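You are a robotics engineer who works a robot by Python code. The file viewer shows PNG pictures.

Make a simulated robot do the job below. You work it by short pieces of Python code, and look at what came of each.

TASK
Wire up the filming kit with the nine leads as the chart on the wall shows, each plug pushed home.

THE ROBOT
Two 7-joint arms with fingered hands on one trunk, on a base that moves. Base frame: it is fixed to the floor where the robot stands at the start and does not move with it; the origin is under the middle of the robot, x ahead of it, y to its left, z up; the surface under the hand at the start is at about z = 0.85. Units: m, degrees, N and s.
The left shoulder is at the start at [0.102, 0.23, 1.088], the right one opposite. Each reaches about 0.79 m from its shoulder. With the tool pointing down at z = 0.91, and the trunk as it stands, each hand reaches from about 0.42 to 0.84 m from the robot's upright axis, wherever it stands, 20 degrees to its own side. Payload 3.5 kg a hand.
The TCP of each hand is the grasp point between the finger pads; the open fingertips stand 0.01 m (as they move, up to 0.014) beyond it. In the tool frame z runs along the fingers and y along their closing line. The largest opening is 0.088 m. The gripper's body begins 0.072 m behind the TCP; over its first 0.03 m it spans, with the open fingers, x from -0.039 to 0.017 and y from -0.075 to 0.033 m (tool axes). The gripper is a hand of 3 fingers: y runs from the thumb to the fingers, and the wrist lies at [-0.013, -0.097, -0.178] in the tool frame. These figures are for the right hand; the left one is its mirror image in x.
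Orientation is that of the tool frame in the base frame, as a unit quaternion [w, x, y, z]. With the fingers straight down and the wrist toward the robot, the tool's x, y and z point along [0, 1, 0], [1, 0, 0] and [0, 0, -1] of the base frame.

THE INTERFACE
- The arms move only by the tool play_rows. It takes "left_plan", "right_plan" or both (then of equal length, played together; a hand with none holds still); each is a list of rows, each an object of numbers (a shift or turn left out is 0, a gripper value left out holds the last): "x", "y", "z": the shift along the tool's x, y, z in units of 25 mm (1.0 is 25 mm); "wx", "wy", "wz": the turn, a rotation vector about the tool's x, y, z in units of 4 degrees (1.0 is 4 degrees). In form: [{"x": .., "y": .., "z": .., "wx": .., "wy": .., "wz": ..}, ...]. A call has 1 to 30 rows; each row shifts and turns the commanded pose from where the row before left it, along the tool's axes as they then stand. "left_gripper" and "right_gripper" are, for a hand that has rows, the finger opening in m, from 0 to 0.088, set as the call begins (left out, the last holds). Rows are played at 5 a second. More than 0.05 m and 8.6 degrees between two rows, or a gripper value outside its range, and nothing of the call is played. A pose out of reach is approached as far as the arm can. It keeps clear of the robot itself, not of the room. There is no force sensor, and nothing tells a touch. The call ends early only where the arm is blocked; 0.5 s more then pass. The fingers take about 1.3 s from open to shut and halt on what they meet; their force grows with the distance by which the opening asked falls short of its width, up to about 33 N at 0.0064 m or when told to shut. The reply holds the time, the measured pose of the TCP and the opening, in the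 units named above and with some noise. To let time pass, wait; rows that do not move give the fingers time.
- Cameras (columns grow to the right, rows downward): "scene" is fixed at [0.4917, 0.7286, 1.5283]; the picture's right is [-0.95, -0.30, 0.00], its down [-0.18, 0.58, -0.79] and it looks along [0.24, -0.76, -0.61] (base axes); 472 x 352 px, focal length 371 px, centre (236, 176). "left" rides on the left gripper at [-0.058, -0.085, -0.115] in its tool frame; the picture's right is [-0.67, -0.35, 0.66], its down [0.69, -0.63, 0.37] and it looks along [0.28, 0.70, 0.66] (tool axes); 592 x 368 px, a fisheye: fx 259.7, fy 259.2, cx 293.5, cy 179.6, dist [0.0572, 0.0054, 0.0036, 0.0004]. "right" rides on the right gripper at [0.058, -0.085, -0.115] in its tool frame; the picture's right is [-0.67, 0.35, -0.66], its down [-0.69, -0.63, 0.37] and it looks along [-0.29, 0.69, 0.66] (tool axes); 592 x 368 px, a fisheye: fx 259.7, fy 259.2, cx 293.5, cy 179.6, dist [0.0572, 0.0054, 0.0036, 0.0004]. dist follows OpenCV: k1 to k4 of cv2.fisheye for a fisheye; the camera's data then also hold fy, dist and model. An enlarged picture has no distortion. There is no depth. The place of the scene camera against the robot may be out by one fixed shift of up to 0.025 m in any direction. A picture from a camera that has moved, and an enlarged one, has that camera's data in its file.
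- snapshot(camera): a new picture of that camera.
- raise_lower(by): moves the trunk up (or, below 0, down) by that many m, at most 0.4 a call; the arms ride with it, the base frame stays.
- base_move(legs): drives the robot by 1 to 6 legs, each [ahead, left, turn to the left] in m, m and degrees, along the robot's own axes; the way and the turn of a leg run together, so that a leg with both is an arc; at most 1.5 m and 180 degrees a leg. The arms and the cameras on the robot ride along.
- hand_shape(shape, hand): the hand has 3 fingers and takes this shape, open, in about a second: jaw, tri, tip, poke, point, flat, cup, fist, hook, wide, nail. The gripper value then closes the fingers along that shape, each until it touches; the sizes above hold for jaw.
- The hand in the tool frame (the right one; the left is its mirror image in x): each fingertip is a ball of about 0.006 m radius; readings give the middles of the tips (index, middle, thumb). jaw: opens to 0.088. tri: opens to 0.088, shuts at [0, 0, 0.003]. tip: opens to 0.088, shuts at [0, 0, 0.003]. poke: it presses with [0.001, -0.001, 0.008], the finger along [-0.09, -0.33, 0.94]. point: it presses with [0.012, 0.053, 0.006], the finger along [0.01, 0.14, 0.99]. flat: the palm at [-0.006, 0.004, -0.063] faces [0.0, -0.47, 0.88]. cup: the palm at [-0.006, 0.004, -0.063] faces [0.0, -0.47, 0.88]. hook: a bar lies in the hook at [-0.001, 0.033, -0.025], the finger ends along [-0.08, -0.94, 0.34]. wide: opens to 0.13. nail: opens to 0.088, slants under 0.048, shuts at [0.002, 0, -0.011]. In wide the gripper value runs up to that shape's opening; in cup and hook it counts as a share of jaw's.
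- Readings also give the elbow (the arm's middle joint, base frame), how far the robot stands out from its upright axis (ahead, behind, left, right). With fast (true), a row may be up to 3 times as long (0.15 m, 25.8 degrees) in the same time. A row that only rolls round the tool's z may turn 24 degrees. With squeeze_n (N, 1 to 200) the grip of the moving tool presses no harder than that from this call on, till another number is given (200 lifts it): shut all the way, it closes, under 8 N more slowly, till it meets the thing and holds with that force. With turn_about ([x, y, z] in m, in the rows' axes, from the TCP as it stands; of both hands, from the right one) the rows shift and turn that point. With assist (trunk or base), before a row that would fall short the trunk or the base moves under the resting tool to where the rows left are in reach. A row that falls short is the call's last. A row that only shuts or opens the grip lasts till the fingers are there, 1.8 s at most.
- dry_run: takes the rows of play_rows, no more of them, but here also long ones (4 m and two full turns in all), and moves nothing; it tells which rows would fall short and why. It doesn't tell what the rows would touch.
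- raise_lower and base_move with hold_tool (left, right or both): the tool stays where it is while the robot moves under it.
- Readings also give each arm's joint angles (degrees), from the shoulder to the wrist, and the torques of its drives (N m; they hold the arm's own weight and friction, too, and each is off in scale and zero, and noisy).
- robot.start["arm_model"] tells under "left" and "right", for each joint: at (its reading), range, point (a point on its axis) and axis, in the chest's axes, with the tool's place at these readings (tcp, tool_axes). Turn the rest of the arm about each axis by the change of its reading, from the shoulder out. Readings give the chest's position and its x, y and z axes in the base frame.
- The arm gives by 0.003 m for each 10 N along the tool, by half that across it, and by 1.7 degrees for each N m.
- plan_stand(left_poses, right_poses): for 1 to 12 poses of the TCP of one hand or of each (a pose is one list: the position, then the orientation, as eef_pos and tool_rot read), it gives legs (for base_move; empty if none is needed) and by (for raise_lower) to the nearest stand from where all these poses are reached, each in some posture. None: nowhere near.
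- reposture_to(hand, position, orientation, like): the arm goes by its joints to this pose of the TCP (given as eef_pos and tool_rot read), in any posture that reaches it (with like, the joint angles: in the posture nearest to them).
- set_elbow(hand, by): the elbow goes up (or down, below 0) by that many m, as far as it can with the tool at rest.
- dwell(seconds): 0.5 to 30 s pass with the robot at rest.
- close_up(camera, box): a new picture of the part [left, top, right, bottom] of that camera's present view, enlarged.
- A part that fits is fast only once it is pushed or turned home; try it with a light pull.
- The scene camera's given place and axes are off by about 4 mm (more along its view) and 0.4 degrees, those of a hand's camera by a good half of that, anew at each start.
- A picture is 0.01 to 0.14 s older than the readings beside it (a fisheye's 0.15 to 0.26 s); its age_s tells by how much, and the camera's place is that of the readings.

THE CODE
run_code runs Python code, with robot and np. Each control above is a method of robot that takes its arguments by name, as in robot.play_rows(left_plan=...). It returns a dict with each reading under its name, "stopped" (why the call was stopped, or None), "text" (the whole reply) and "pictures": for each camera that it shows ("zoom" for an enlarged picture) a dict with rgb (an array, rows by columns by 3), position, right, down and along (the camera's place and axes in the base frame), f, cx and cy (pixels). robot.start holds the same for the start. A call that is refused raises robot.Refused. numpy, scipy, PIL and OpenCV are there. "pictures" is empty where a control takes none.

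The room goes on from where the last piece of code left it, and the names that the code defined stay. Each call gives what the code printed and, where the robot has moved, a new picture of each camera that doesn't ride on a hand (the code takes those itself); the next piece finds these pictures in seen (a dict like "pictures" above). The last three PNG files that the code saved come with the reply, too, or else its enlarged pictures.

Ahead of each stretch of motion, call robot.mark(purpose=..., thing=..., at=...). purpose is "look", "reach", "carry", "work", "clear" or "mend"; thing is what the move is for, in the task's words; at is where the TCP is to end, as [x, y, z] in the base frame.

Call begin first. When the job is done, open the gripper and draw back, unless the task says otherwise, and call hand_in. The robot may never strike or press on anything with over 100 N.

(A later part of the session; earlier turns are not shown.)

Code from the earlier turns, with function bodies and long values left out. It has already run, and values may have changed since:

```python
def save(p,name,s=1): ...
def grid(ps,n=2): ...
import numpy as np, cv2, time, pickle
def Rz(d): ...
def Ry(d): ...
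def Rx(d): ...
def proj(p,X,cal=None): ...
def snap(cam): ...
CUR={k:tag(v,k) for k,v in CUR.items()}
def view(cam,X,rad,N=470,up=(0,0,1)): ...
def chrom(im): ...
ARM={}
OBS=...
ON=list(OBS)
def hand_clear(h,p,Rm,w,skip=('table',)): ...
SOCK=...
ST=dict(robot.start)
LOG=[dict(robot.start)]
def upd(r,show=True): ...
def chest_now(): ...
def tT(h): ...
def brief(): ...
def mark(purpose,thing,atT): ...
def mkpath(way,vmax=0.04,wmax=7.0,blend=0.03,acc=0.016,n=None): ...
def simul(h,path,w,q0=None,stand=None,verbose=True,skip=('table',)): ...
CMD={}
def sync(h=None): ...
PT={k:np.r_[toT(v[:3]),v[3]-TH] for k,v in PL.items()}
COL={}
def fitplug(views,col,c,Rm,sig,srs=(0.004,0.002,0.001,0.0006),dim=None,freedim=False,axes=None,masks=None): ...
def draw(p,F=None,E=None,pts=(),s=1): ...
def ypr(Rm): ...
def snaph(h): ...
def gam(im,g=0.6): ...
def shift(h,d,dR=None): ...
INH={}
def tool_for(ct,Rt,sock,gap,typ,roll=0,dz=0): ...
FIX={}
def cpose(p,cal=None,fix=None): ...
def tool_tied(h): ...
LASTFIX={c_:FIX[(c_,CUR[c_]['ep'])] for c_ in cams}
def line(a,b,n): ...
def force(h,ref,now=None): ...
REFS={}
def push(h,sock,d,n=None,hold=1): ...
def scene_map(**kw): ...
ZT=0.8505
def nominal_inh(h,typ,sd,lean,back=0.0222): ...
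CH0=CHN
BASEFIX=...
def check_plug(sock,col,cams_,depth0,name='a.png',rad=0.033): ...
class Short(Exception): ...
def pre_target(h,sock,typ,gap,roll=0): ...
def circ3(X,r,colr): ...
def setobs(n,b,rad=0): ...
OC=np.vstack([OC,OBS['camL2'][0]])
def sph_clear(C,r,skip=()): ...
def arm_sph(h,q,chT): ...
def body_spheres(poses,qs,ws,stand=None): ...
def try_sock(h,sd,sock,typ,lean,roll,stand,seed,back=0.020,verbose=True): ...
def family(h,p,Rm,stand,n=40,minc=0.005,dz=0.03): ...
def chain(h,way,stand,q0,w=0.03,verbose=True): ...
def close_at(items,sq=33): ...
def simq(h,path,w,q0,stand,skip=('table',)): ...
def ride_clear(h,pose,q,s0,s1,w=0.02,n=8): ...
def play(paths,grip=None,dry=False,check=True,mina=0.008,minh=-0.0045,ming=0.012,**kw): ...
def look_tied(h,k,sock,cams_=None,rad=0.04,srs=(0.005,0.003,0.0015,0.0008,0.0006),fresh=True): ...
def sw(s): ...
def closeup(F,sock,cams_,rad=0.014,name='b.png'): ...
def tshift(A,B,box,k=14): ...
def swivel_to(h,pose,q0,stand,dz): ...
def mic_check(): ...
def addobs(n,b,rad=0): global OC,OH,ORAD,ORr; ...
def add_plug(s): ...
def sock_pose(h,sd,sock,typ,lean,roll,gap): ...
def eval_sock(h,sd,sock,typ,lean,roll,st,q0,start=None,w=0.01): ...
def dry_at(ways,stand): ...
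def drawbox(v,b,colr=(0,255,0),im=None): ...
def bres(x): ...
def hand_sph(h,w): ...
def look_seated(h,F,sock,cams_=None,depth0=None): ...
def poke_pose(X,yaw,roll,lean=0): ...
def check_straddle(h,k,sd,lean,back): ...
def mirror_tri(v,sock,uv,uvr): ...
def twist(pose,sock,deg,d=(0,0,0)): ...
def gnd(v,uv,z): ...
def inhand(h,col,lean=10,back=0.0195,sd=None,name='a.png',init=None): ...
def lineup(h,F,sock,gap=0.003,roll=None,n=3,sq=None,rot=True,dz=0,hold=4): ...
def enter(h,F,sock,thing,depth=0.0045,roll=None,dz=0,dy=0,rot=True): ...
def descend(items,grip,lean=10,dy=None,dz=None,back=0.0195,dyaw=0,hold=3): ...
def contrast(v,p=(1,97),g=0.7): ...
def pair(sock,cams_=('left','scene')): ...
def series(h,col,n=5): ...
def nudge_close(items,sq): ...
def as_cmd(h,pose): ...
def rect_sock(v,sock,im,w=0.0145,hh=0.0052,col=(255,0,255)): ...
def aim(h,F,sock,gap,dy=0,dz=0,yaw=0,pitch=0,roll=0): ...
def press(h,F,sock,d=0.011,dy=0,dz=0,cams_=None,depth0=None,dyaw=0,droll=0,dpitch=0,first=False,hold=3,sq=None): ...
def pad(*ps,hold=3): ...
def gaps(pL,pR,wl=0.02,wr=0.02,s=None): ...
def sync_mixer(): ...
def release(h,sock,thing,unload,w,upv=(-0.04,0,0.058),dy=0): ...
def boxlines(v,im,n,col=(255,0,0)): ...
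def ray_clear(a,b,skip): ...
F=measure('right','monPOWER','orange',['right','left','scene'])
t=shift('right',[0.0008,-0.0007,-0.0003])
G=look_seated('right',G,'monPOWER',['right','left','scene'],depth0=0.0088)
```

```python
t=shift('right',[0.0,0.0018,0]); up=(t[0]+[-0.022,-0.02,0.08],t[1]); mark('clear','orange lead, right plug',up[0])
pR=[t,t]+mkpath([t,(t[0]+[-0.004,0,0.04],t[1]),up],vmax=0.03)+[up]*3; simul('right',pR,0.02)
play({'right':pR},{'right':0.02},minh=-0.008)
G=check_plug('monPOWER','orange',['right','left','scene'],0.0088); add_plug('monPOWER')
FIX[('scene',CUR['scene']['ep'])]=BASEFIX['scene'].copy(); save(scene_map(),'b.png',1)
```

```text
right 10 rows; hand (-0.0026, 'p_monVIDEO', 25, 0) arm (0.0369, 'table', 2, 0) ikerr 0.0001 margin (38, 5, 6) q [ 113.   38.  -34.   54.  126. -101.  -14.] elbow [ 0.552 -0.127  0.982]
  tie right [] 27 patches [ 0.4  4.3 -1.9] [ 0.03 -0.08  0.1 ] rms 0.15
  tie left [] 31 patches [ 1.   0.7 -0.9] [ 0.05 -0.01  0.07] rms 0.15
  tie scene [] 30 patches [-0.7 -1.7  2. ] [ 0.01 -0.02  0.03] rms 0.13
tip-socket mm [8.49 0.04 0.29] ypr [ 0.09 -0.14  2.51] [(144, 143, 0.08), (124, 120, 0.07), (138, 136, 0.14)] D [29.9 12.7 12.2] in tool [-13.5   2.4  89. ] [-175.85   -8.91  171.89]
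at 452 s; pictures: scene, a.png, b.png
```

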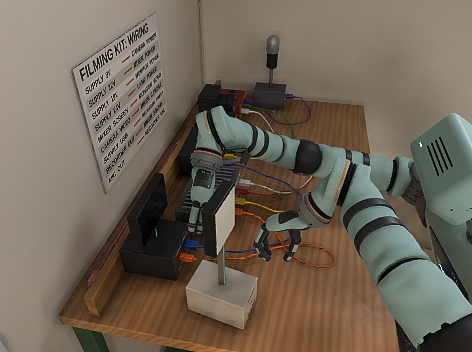

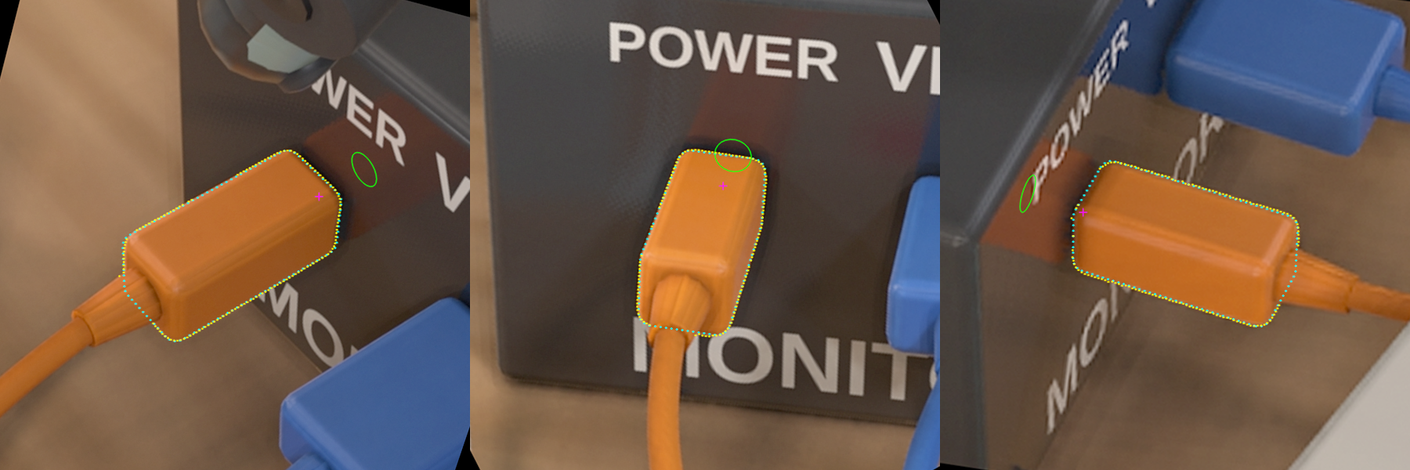

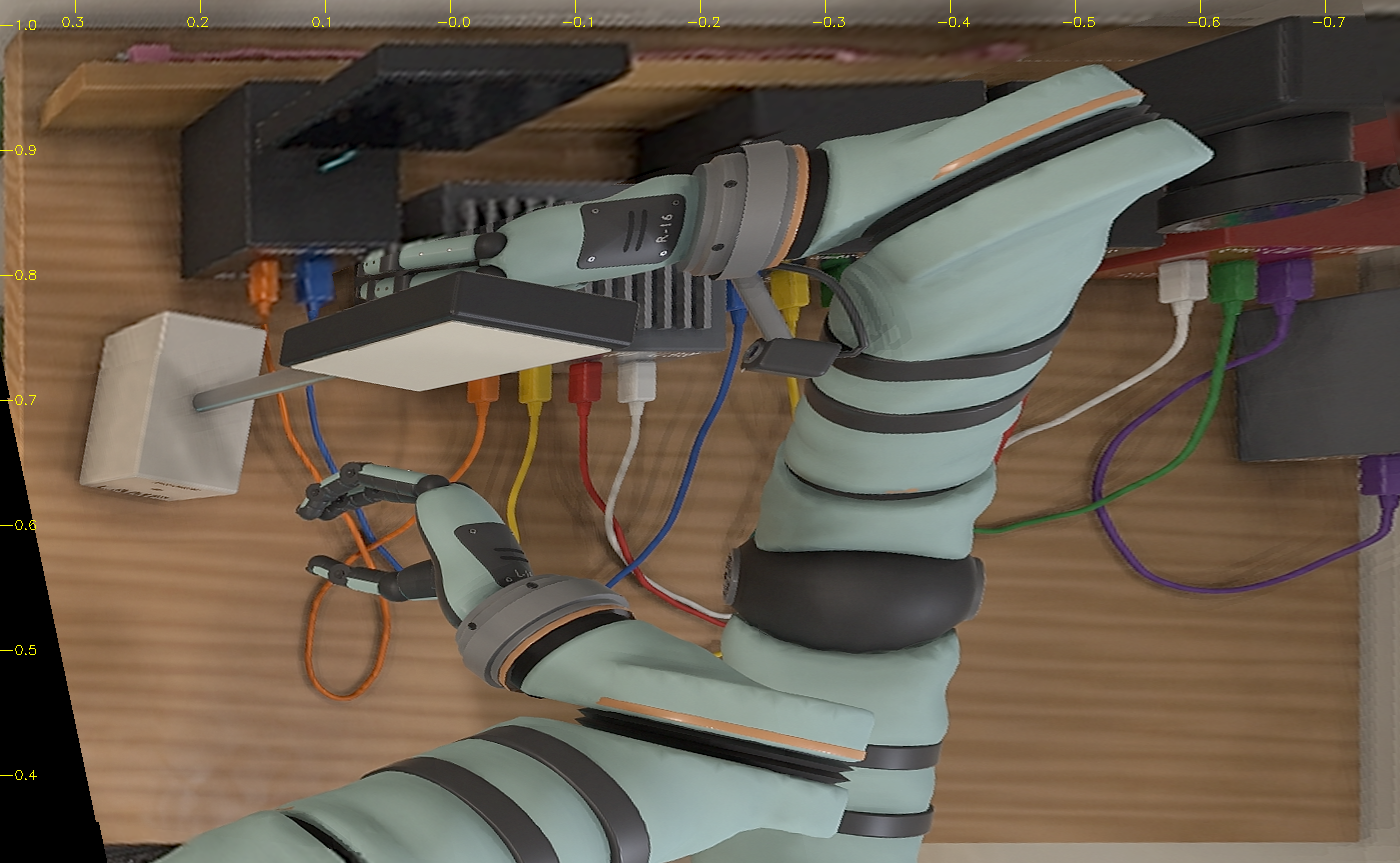

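```python
inh=(np.array([-.0048,-.003,.0046]),Rz(180)@Ry(-9)@Rx(180)); print(ypr(inh[1]),ypr(nominal_inh('right','dc','R',9,0.02)[1]))
inh=(inh[0],nominal_inh('right','dc','R',9,0.02)[1]); gp_=tool_for(*inh,'monPOWER',-0.0085,'dc',3)
tp,tR=tool_tied('right'); tg=(CMD['right'][0]+gp_[0]-tp,gp_[1]@tR.T@CMD['right'][1]); print(tg[0],hand_clear('right',*tg,0.02,('table','p_monPOWER')))
mark('work','orange lead, right plug',tg[0])
pR=mkpath([CMD['right'],(tg[0]+[-0.003,0,0.04],tg[1]),tg],vmax=0.025,acc=0.01)+[tg]*3
OC_=ON.index('p_monPOWER'); sv=OC[OC_].copy(); OC[OC_,2]-=0.2
play({'right':pR},minh=-0.006); REFS['right']=LOG[-1]; INH['right']=inh
G=look_seated('right',G,'monPOWER',['right','left','scene'],depth0=0.0085)
```

```text
[180.  -9. 180.] [180.  -9. 180.]
[0.7735 0.1758 0.8935] (0.0012, 'p_monVIDEO', 25)
  tie right [] 11 patches [ 2.2  5.  -2.4] [ 0.06 -0.03  0.03] rms 0.16
  tie left [] 21 patches [ 1.9  0.9 -1.4] [ 0.04 -0.02  0.05] rms 0.15
  tie scene [] 2 patches [-0.  -1.4  1.1] [-0.04 -0.01 -0.01] rms 0.23
tip-socket mm [8.53 0.01 0.23] ypr [-0.02  0.18  3.49] [(88, 81, 0.08), (105, 93, 0.08), (34, 31, 0.14)] D [29.9 12.7 12.2] in tool [-4.2 -4.2  2.4] [-179.98   -9.2  -179.36]
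at 454 s; pictures: scene, a.png
```

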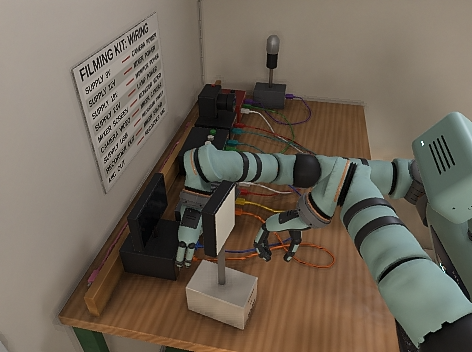

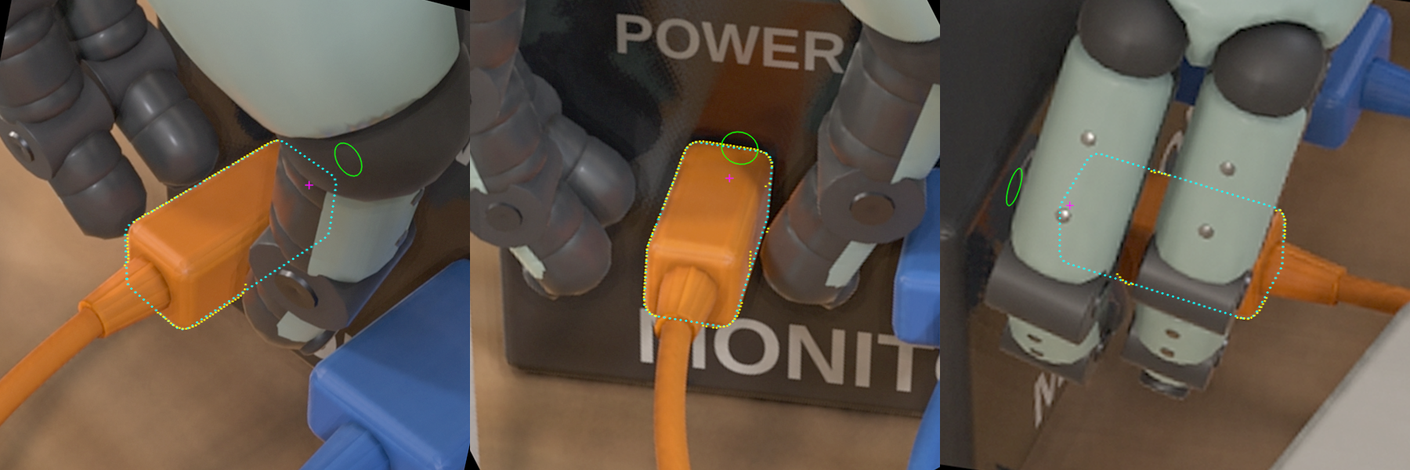

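```python
t=shift('right',[-0.001,-0.001,0.0012]); play({'right':[t]*2},check=False,minh=-0.006); play({'right':[t]*3},{'right':0.0},check=False,squeeze_n=13,minh=-0.006)
b_=(t[0]+[0.0058,-0.0005,0],t[1]); play({'right':line(t,b_,3)+[b_]*3},check=False,minh=-0.008); print(force('right',REFS['right']),ST['right_fingertips'],ST['right_width'])
G=look_seated('right',G,'monPOWER',['right','left','scene'],depth0=0.0088)
```

```text
[9.6 0.1 0.3] [[0.0054, 0.0086, 0.0029], [-0.0094, 0.0105, 0.0026], [0.0021, -0.0112, 0.002]] 0.0079
  tie right [] 12 patches [-0.1  4.5 -2.5] [ 0.04 -0.01  0.04] rms 0.11
  tie left [] 21 patches [ 1.7  2.8 -0.3] [ 0.13 -0.05  0.08] rms 0.19
  tie scene [] 4 patches [-0.1 -1.4  1. ] [-0.03 -0.   -0.01] rms 0.06
tip-socket mm [ 8.6  -0.06 -0.18] ypr [-1.47  2.25  2.41] [(78, 73, 0.1), (74, 60, 0.11), (39, 25, 0.27)] D [29.9 12.7 12.2] in tool [-2.6 -2.8  4.2] [-178.21  -11.2   179.16]
at 458 s; pictures: scene, a.png
```

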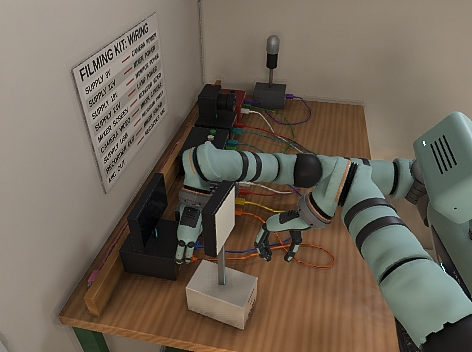

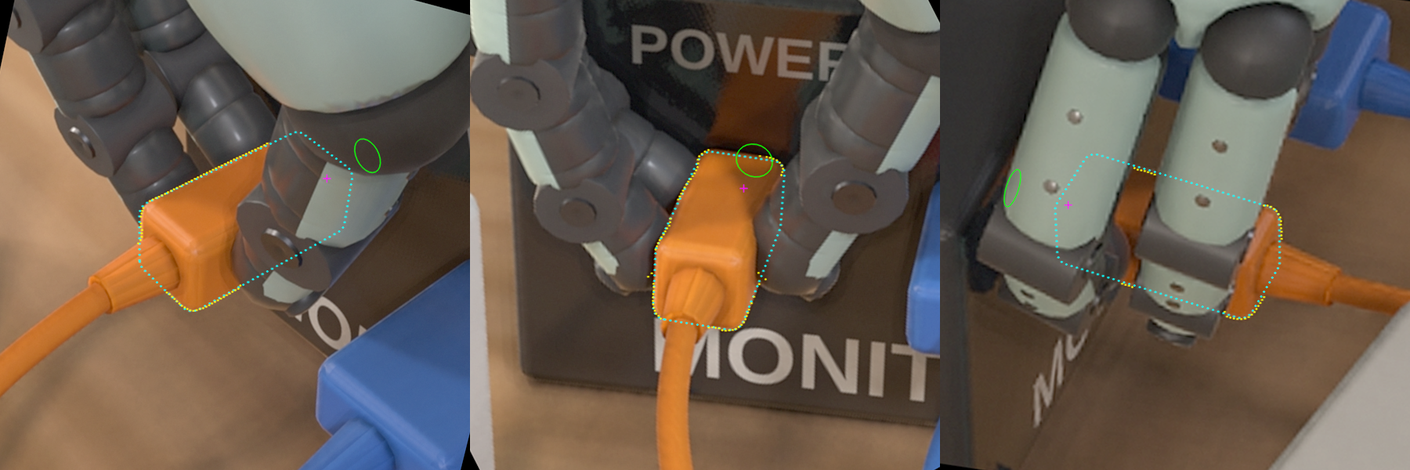

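```python
import inspect
import types
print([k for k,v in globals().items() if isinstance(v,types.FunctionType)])
brief()
for k,v in OBS.items(): print(k, np.round(v[0],3), np.round(v[1],3))
print(SOCK)
```

```text
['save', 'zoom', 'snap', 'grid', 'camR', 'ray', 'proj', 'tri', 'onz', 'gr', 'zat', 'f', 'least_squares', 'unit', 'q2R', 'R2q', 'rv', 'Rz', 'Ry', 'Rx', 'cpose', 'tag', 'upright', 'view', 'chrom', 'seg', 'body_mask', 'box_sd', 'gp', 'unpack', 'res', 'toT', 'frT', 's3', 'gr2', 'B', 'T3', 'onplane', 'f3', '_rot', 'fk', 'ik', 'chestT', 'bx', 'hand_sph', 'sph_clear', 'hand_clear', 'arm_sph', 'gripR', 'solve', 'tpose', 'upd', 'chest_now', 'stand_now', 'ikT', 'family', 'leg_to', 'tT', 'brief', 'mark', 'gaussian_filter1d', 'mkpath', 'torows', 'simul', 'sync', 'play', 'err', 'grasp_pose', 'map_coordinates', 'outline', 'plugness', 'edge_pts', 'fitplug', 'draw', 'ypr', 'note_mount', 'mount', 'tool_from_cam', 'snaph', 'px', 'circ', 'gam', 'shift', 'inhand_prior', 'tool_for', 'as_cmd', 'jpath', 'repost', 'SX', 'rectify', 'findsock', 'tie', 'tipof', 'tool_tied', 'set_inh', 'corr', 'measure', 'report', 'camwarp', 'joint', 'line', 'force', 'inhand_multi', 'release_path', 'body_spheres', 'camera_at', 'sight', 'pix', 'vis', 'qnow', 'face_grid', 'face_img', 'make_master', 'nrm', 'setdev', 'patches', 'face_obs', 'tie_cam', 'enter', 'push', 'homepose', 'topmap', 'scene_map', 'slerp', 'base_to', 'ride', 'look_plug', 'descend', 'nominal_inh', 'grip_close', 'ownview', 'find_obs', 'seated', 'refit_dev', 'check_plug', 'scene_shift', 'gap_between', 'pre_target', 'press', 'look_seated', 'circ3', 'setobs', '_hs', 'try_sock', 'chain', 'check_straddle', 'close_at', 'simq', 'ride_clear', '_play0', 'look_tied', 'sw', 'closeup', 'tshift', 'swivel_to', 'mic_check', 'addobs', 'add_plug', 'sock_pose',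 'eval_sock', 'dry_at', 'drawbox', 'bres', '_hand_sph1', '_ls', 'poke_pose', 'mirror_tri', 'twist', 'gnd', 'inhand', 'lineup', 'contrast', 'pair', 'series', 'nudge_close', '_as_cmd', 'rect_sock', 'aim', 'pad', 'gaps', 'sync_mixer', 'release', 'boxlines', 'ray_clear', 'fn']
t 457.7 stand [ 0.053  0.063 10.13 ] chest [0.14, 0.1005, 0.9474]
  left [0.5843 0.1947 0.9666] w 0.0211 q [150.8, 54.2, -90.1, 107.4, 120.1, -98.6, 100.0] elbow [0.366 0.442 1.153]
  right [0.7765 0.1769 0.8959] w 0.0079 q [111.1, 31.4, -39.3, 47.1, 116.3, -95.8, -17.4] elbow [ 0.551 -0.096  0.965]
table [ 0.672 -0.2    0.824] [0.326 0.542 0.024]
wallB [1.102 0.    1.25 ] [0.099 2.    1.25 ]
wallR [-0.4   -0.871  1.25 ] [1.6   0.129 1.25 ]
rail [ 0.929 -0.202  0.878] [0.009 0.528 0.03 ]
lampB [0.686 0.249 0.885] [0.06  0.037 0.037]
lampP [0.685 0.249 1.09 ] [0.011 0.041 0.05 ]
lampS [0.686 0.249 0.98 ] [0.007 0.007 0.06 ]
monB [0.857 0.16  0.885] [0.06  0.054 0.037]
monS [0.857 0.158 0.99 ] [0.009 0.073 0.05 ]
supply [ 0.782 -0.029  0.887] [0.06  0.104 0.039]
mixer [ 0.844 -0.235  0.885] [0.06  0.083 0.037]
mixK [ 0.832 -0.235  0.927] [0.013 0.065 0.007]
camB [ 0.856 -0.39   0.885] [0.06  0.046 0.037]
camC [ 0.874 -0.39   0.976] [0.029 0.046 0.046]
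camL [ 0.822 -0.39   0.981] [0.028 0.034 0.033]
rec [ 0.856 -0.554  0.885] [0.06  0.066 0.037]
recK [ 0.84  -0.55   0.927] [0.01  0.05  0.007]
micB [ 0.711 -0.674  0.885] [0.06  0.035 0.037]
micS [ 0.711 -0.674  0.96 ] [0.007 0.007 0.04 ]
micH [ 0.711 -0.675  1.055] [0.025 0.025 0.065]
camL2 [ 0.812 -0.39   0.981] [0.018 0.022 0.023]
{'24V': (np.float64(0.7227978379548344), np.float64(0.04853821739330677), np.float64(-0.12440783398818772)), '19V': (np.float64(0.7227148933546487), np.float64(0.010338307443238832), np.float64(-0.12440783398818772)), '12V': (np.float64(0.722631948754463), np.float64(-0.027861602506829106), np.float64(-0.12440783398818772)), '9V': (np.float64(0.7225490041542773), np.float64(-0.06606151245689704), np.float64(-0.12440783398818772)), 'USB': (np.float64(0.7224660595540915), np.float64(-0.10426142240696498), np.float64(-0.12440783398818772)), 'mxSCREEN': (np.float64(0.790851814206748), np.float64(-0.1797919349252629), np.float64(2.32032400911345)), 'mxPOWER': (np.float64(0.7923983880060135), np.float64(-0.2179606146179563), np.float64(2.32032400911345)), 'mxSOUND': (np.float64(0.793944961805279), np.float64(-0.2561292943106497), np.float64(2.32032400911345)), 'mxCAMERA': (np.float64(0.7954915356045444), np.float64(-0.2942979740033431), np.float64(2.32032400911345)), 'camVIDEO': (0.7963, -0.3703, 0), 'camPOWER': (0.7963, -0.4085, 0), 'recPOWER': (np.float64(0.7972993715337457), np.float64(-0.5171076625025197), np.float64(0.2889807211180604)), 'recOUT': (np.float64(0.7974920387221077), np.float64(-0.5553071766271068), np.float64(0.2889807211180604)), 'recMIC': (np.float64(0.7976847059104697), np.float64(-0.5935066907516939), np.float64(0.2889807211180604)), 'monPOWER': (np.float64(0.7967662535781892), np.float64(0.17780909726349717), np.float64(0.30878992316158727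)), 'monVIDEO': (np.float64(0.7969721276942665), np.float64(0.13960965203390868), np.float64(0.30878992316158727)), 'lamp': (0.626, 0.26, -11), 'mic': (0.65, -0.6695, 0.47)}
at 458 s; pictures: none, as the robot has not moved
```

```python
for k in ['F','F1','F2','F3','G','G2','FR','GR']:
    v=globals()[k]
    if isinstance(v,dict): print(k, v.get('col'), np.round(v.get('c'),4) if v.get('c') is not None else None, list(v.get('V',{}).keys()))
print(force('right',REFS['right']), CMD['right'][0], INH['right'][0])
```

```text
F orange [0.7705 0.1776 0.8884] ['right', 'left', 'scene']
F1 green [ 0.4976 -0.019   0.8577] []
F2 teal [ 0.7695 -0.3699  0.8905] ['right', 'left']
F3 red [ 0.651  -0.5209  0.8542] []
G orange [0.7813 0.1783 0.8898] ['right', 'left', 'scene']
G2 blue [0.7819 0.1395 0.8891] ['scene', 'left', 'right']
FR orange [ 0.3771 -0.4892  0.8556] []
GR orange [ 0.5961 -0.0697  0.961 ] []
[9.6 0.1 0.3] [0.7783 0.1743 0.8947] [-0.0048 -0.003   0.0046]
at 458 s; pictures: none, as the robot has not moved
```

```python
a=CMD['right']; Rs=Rz(SOCK['monPOWER'][2]); b=(a[0]+Rs@[0.0012,-0.0004,-0.0009],a[1])
mark('work','orange lead, plug into MONITOR POWER',b[0])
play({'right':line(a,b,2)+[b]*4},check=False,minh=-0.008)
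print('force',force('right',REFS['right']),'w',ST['right_width'])
G=look_seated('right',G,'monPOWER',['right','left','scene'],0.0088)
```

```text
force [10.2  0.1  1. ] w 0.0085
  tie right [] 12 patches [ 1.6  5.5 -2.6] [ 0.06 -0.03  0.03] rms 0.15
  tie left [] 22 patches [ 1.2  2.6 -0. ] [ 0.12 -0.03  0.1 ] rms 0.16
  tie scene [] 4 patches [-0.1 -1.4  1. ] [-0.03 -0.   -0.01] rms 0.07
tip-socket mm [8.7  0.   0.01] ypr [-0.63  1.59  2.12] [(81, 70, 0.09), (86, 69, 0.13), (39, 30, 0.22)] D [29.9 12.7 12.2] in tool [-2.  -2.9  4.2] [-179.15  -10.5   179.11]
at 459 s; pictures: scene, a.png
```

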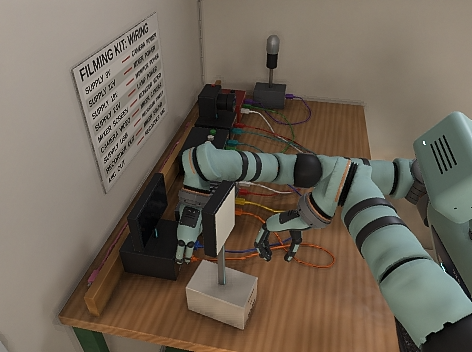

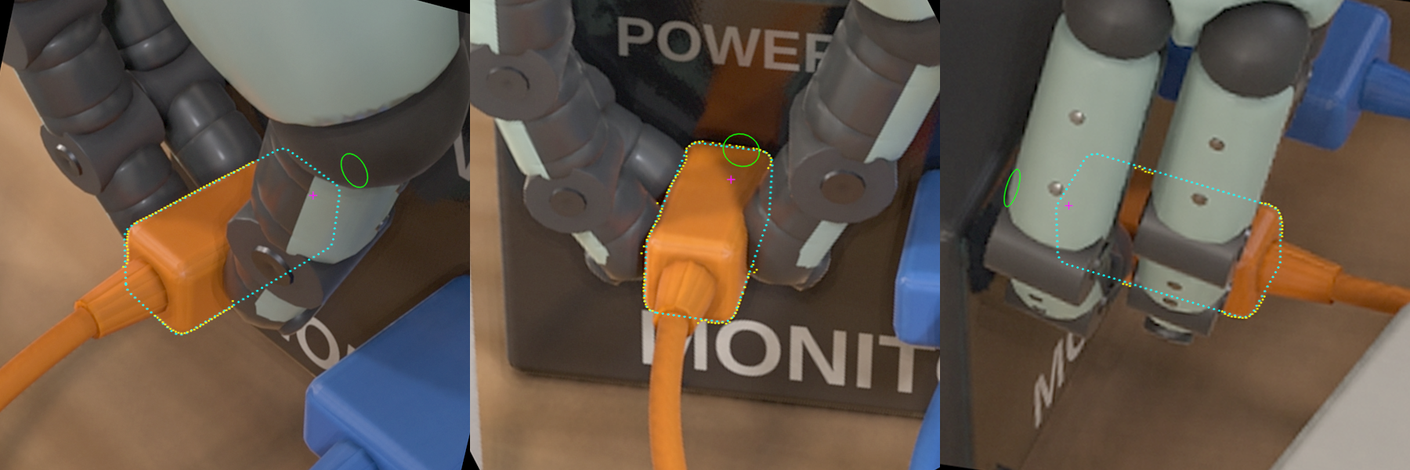

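```python
Rs=Rz(SOCK['monPOWER'][2])
t=shift('right',Rs@[-0.003,0.001,0.0005]); t2=(t[0]+Rs@[-0.0012,0,0],t[1]); up=(t[0]+np.array([-0.022,-0.02,0.08]),t[1])
pR=[t2,t2]+mkpath([t2,(t2[0]+Rs@[-0.008,0,0.028],t[1]),up],vmax=0.03)+[up]*3
simul('right',pR,0.02)
print([hand_clear('right',p,R_,0.02) for p,R_ in pR])
print(gaps([CMD['left']]*len(pR),pR))
```

```text
right 10 rows; hand (0.0011, 'p_monVIDEO', 25, 0) arm (0.0425, 'monS', 15, 0) ikerr 0.0001 margin (40, 5, 6) q [ 118.   36.  -39.   49.  124. -105.   -9.] elbow [ 0.547 -0.108  1.003]
[(0.0011, 'p_monVIDEO', 25), (0.0011, 'p_monVIDEO', 25), (0.0039, 'p_monVIDEO', 24), (0.014, 'monB', 12), (0.0293, 'lampB', 0), (0.0463, 'lampB', 0), (0.0523, 'lampP', 6), (0.0523, 'lampP', 6), (0.0523, 'lampP', 6), (0.0523, 'lampP', 6)]
[0.12, 0.12, 0.117, 0.109, 0.105, 0.104, 0.104, 0.104, 0.104, 0.104]
at 459 s; pictures: none, as the robot has not moved
```

```python
mark('clear','orange lead',up[0])
play({'right':[t]},check=False,minh=-0.008)
play({'right':pR},{'right':0.02},minh=-0.008)
G=check_plug('monPOWER','orange',['left','right','scene'],0.0088)
add_plug('monPOWER')
```

```text
tie left [] 31 patches [ 0.8  1.4 -1.5] [ 0.02 -0.01  0.07] rms 0.13
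  tie right [] 22 patches [ 1.4  4.  -0.9] [ 0.04 -0.05  0.12] rms 0.21
  tie scene [] 30 patches [-0.7 -1.7  2. ] [ 0.01 -0.02  0.03] rms 0.13
tip-socket mm [8.78 0.11 0.37] ypr [ 0.73 -0.33  0.25] [(123, 119, 0.05), (139, 139, 0.07), (131, 119, 0.17)] D [29.9 12.7 12.2] in tool [-12.3  12.7  88. ] [179.22  -8.8  177.41]
at 462 s; pictures: scene, a.png
```

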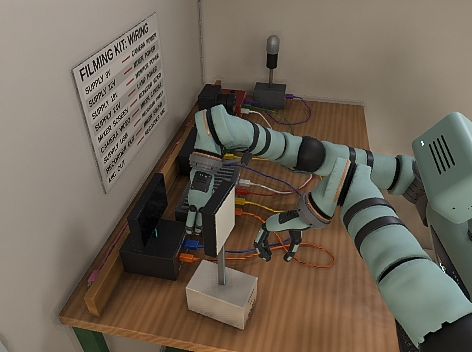

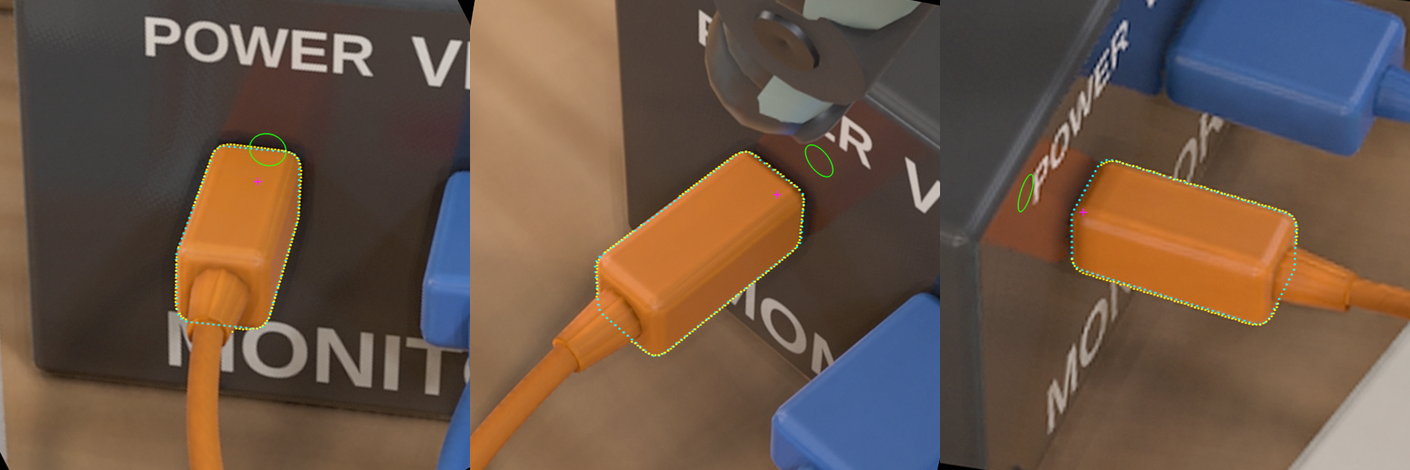

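```python
snap('scene'); snaph('right'); snaph('left')
ims=[]
for X_,rad in [((.97,.23,.86),.06),((.965,.1,.87),.16),((.965,-.35,.87),.16)]:
    v=view('scene',X_,rad,N=470); ims.append(gam(v['rgb'],0.7))
save(grid(ims,3),'a.png',1)
save(grid([CUR['left']['rgb'],CUR['right']['rgb']],2),'b.png',1.2)
print(cpose(CUR['scene'])[0])
```

```text
[0.5701 0.679  1.521 ]
at 462 s; pictures: a.png, b.png
```

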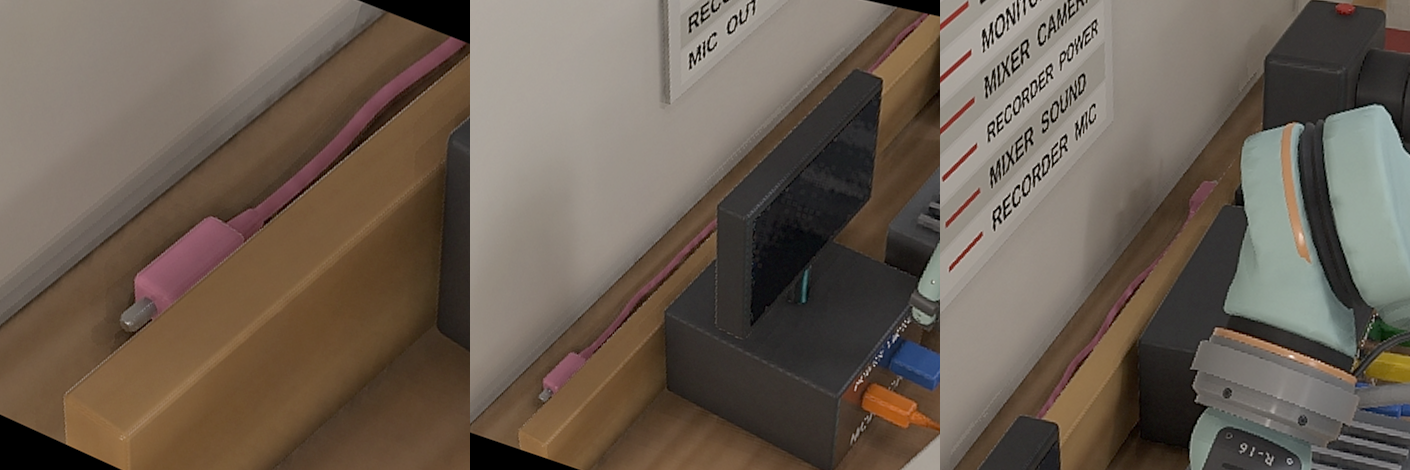

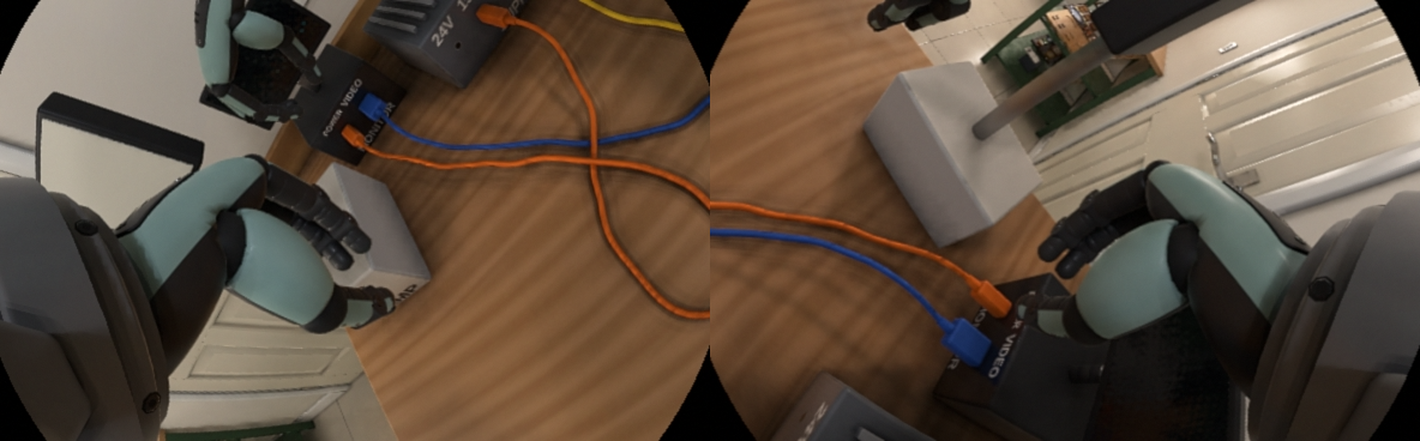

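```python
print(PT.keys()); print(PT.get('pinkL'),PT.get('pinkR'))
snap('scene'); FIX[('scene',CUR['scene']['ep'])]=LASTFIX['scene'].copy()
v=view('scene',(.96,.26,.865),.085,N=900)
im=gam(v['rgb'],0.7).copy()
for n in ['rail','table','monB']: boxlines(v,im,n)
uv=proj(v,np.array([[1.003,y,ZT] for y in np.linspace(0.1,0.4,20)]))
for u in uv: cv2.circle(im,tuple(np.round(u).astype(int).tolist()),2,(0,255,0),-1)
save(im,'a.png',1); VPK=v
```

```text
dict_keys(['blueL', 'blueR', 'greenL', 'greenR', 'orangeL', 'orangeR', 'purpleL', 'purpleR', 'redL', 'redR', 'tealL', 'tealR', 'whiteL', 'whiteR', 'yellowL', 'yellowR'])
None None
at 462 s; pictures: a.png
```

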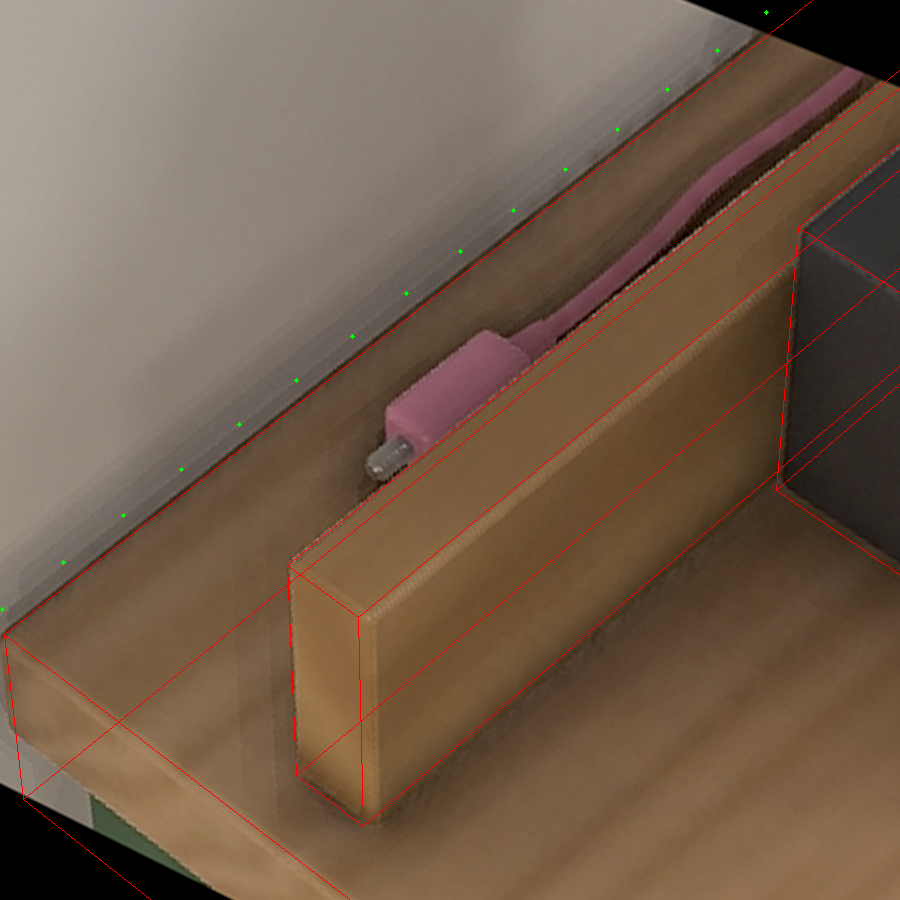

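```python
c_=chrom(VPK['rgb']); COL['pink','scene']=np.median(c_[370:400,440:490].reshape(-1,3),0); print(COL['pink','scene'])
COL['pink','right']=COL['pink','scene'].copy(); COL['pink','left']=COL['pink','scene'].copy()
p0=gnd(VPK,(455,375),ZT+0.012); print(p0, gnd(VPK,(380,467),ZT+0.006), gnd(VPK,(545,330),ZT+0.006))
v=view('scene',p0-[0,0,.006],.035,N=600)
Fp=fitplug([v],'pink',np.r_[p0[:2],ZT-0.001+0.0061],Rz(90),[.005,.005,1e-5,.01,.01,10],srs=(0.003,0.0015,0.0008,0.0006))
print(Fp['c'],ypr(Fp['R']),Fp['info'])
save(gam(draw(v,Fp,Fp['E'][0]),0.7),'a.png',1.2)
```

```text
[0.4659 0.243  0.2906]
[0.9737 0.2437 0.8625] [0.9718 0.2668 0.8565] [0.9725 0.2191 0.8565]
[0.9724 0.2439 0.8556] [89.95 -0.    0.  ] [(83, 77, 0.04)]
at 462 s; pictures: a.png
```

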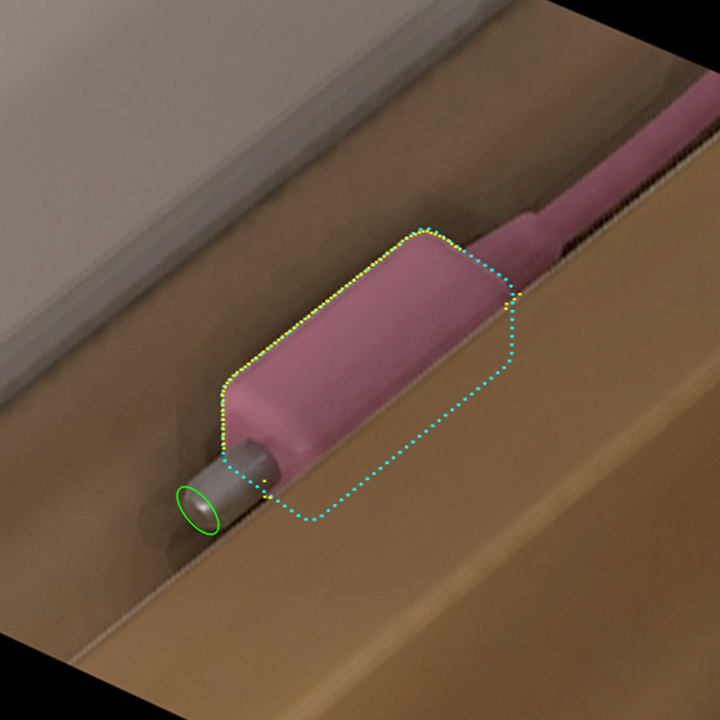

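```python
PT['pinkL']=np.r_[Fp['c'],89.95]
def drawhand(v,h,im,w=None,idx=None):
    p,Rm=tool_tied(h); s=hand_sph(h,ST[h+'_width'] if w is None else w); C_=p+s[:,:3]@Rm.T; uv=proj(v,C_); d=np.linalg.norm(C_-cpose(v)[0],axis=1)
    for i,(u,r,dd) in enumerate(zip(uv,s[:,3],d)):
        if idx is None or i in idx: cv2.circle(im,tuple(np.round(u).astype(int).tolist()),int(r/dd*v['f']),(255,0,0),1)
    return im
snaph('left'); snaph('right'); snap('scene'); FIX[('scene',CUR['scene']['ep'])]=LASTFIX['scene'].copy()
ims=[]
for cam,h in (('left','right'),('scene','left')):
    p,Rm=tT(h); v=view(cam,p+Rm@[0,-0.005,-0.045],0.075,N=700); ims.append(drawhand(v,h,gam(v['rgb'],0.7).copy()))
save(grid(ims,2),'a.png',1)
```

```text
at 462 s; pictures: a.png
```

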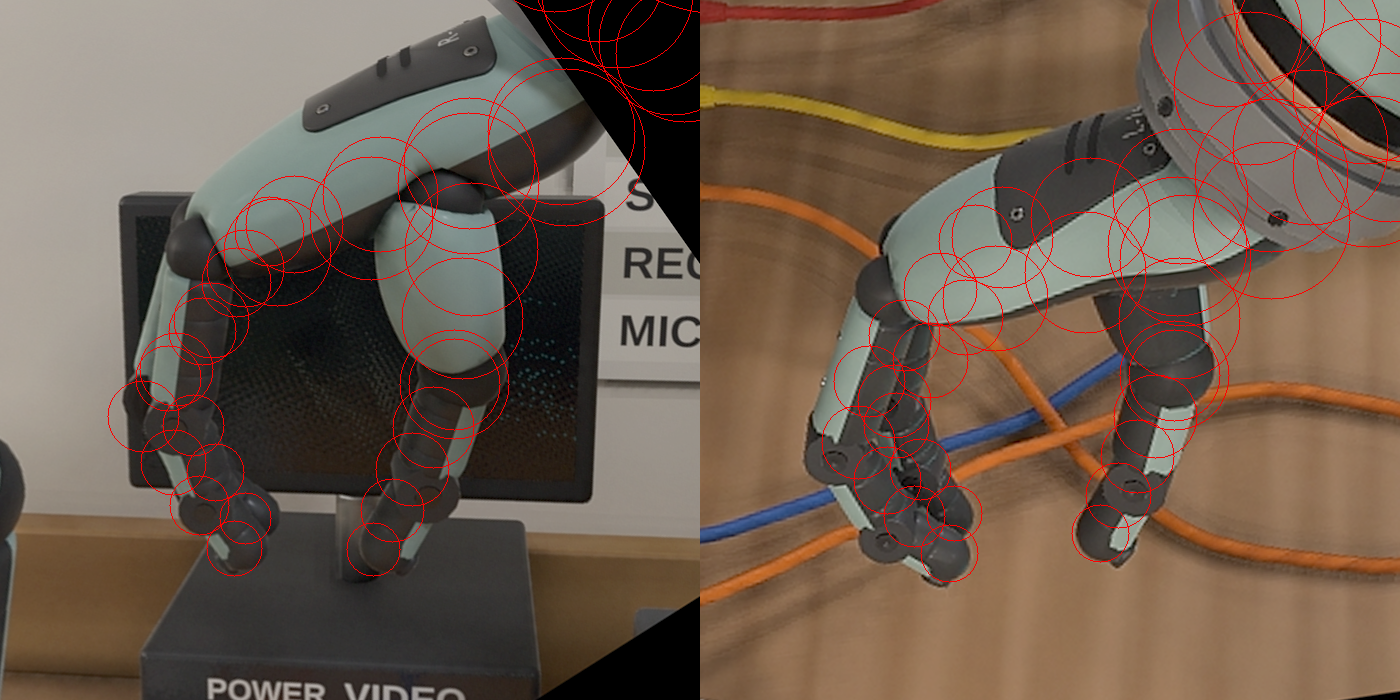

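```python
p,Rm=tool_tied('right'); v=view('left',tT('right')[0]+tT('right')[1]@[0,-0.005,-0.045],0.075,N=700)
def ontool(v,uv,x0,p,Rm):
    t,Rc=cpose(v); d=Rc@np.array([(uv[0]-v['cx'])/v['f'],(uv[1]-v['cy'])/v['f'],1]); t2=Rm.T@(t-p); d2=Rm.T@d; s=(x0-t2[0])/d2[0]; return t2+d2*s, s/v['f']
print('cam in tool',Rm.T@(cpose(v)[0]-p))
for n,uv,x0,r in [('tip',(235,548),.0045,27),('dip',(205,515),.012,22),('pip',(165,425),.016,22),('mcp',(192,248),.014,28),('farpip out',(124,395),-.013,0),('fartip',(252,517),-.0087,27),('ttip',(372,550),-.001,27),('tip j',(435,500),.006,22),('tmcp',(462,392),0,42),('thenar',(505,320),0,0),('tbase',(440,190),0.005,35),('back',(300,95),0,0)]:
    X_,s=ontool(v,uv,x0,p,Rm); print(n,(X_*1000).round(1),round(r*s*1000,1))
print(ST['right_fingertips'])
ims=[]
p,Rm=tT('right'); v2=view('scene',p+Rm@[0,0.0,-0.045],0.075,N=700); ims.append(drawhand(v2,'right',gam(v2['rgb'],0.7).copy())); print('scene in tool',Rm.T@(cpose(v2)[0]-p))
p,Rm=tT('left'); v3=view('right',p+Rm@[0,0.0,-0.045],0.075,N=700); ims.append(drawhand(v3,'left',gam(v3['rgb'],0.7).copy()))
save(grid(ims,2),'a.png',1)
```

```text
cam in tool [ 0.2402 -0.0318 -0.1378]
tip [ 4.5 15.5  3.3] 6.2
dip [12.  20.7 -8.8] 4.8
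pip [ 16.   28.1 -31.6] 4.6
mcp [ 14.   22.3 -70. ] 5.6
farpip out [-13.   45.6 -24.8] 0.0
fartip [-8.7 14.1  2.3] 6.4
ttip [ -1.  -15.4   3.9] 6.2
tip j [  6.  -29.1 -14. ] 4.8
tmcp [  0.  -33.3 -37.4] 9.1
thenar [ -0.  -41.1 -54.5] 0.0
tbase [  5.  -26.  -82.6] 7.0
back [  0.    3.3 -99. ] 0.0
[[0.0045, 0.0157, 0.003], [-0.0087, 0.0162, 0.0034], [-0.001, -0.0172, 0.0025]]
scene in tool [ 0.097   0.5494 -0.5423]
at 462 s; pictures: a.png
```

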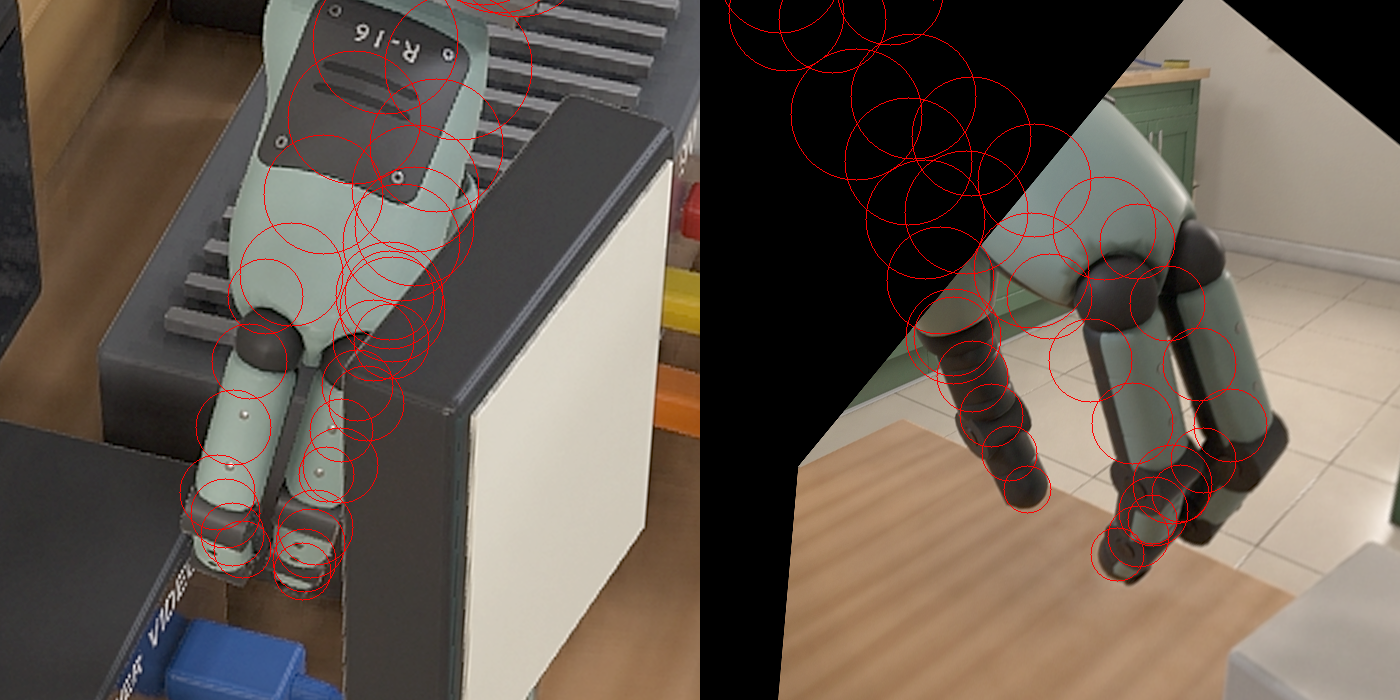

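```python
ims=[]
v=view('right',(.55,1.2,.35),.9,N=700); im=gam(v['rgb'],0.8).copy()
for x in np.arange(-0.4,1.01,0.2):
    for y in np.arange(0.4,2.6,0.2):
        u=proj(v,np.array([[x,y,0.]]))[0]
        if 0<u[0]<700 and 0<u[1]<700:
            cv2.circle(im,tuple(np.round(u).astype(int).tolist()),2,(255,0,0),-1)
            if abs(x-0.2)<1e-6 or abs(x-1.0)<1e-6 or abs(x+.4)<1e-6: cv2.putText(im,'%.1f,%.1f'%(x,y),tuple(np.round(u).astype(int).tolist()),0,0.35,(0,0,255),1)
ims.append(im)
v=view('left',(.6,.6,.2),.6,N=700); im=gam(v['rgb'],0.8).copy()
for x in np.arange(-0.4,1.01,0.2):
    for y in np.arange(0.4,2.6,0.2):
        u=proj(v,np.array([[x,y,0.]]))[0]
        if 0<u[0]<700 and 0<u[1]<700:
            cv2.circle(im,tuple(np.round(u).astype(int).tolist()),2,(255,0,0),-1); cv2.putText(im,'%.1f,%.1f'%(x,y),tuple(np.round(u).astype(int).tolist()),0,0.35,(0,0,255),1)
ims.append(im)
save(grid(ims,2),'a.png',1)
```

```text
at 462 s; pictures: a.png
```

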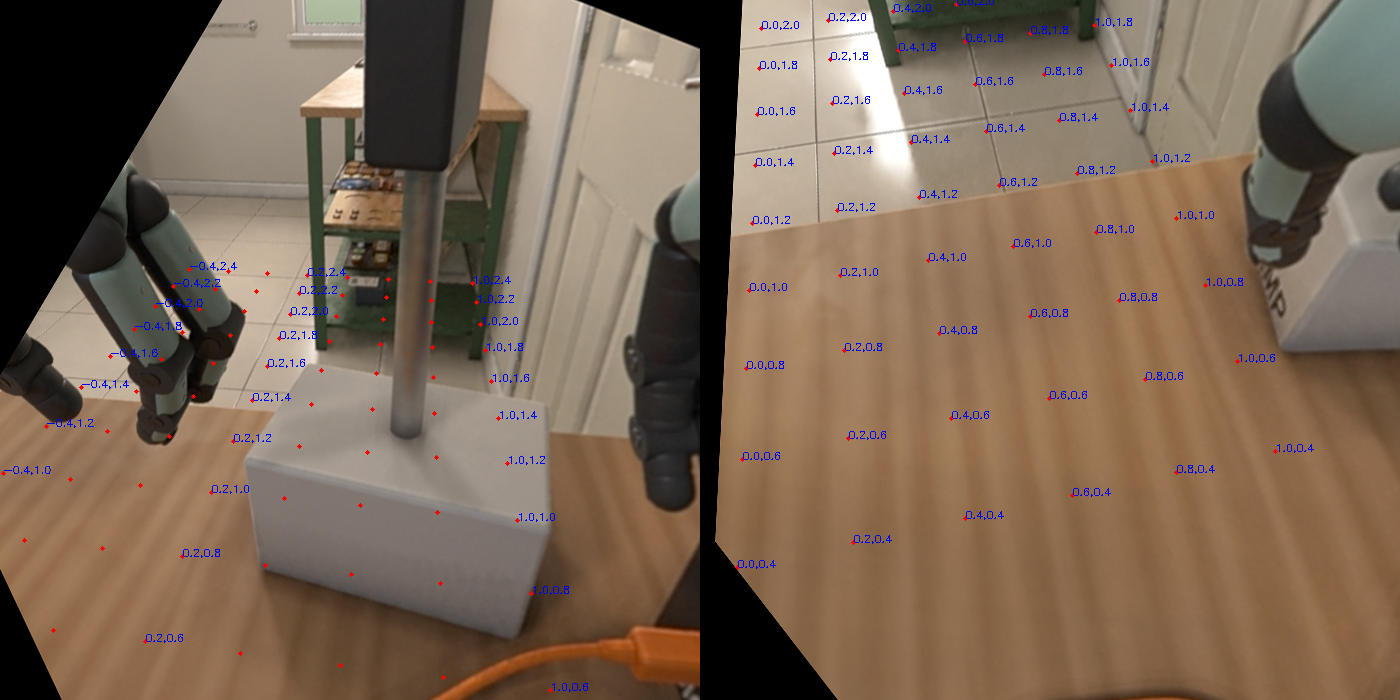

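```python
so=np.array([l['stands out'] for l in LOG if 'stands out' in l]); print(so.min(0),so[0])
print(CH0, ARM['right']['rng'].T.round(2)*57.3)
seen_=set()
for l in LOG:
    k=round(l['trunk travel left (down, up)'][1],2)
    if k not in seen_:
        seen_.add(k); x,y,a=l['robot x, y, heading']; print(l['trunk travel left (down, up)'], (Rz(a).T@(np.array(l['chest position'])-[x,y,0])).round(3), l['chest axes'][2], l['stands out'])
```

```text
[0.528 0.234 0.297 0.295] [0.565 0.234 0.327 0.506]
(array([0.0988, 0.0049, 0.9461]), array([[ 0.9075,  0.0021,  0.4202],
       [-0.0017,  1.    , -0.0014],
       [-0.4202,  0.0006,  0.9075]])) [[ -65.895  -22.92  -147.261    1.719 -163.878 -163.878 -171.9  ]
 [ 170.181  147.261  147.261  143.823  163.878  163.878  171.9  ]]
[-0.15, 0.305] [0.046 0.003 1.067] [0.2446, -0.0011, 0.9696] [0.565, 0.234, 0.327, 0.506]
[-0.05, 0.405] [0.098 0.004 0.947] [0.4179, -0.0009, 0.9085] [0.562, 0.247, 0.329, 0.518]
[-0.05, 0.404] [0.099 0.003 0.948] [0.4163, -0.0457, 0.9081] [0.641, 0.265, 0.485, 0.41]
at 462 s; pictures: none, as the robot has not moved
```

```python
for h in ('left','right'):
    p,Rm=CMD[h]; print(h,min(hand_clear(h,p+[0,0,z],Rm,0.021) for z in np.linspace(0,.27,20)))
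mark('clear','orange lead',CMD['right'][0]+[0,0,0.27])
r=upd(robot.raise_lower(by=0.27)); print(r.get('stopped'))
CHLOW=CH0; CH0=chest_now(); sync(); brief(); print(CH0, ST['trunk travel left (down, up)'], ST['stands out'])
```

```text
left (0.0388, 'lampP', 15)
right (0.0477, 'lampP', 3)
None
t 465.9 stand [ 0.05  0.07 10.13] chest [0.0358, 0.0705, 1.2442]
  left [0.587  0.1963 1.2355] w 0.0211 q [117.6, 41.4, -88.5, 85.5, 109.0, -88.0, 82.1] elbow [0.303 0.401 1.416]
  right [0.6682 0.142  1.4062] w 0.0194 q [116.4, 22.6, -28.9, 20.3, 113.1, -104.5, -26.5] elbow [ 0.393 -0.077  1.411]
(array([-0.0076, -0.0024,  1.2442]), array([[ 0.9985,  0.0013,  0.0535],
       [-0.0013,  1.    ,  0.0001],
       [-0.0535, -0.0001,  0.9986]])) [-0.321, 0.134] [0.64, 0.263, 0.353, 0.299]
at 466 s; pictures: scene
```

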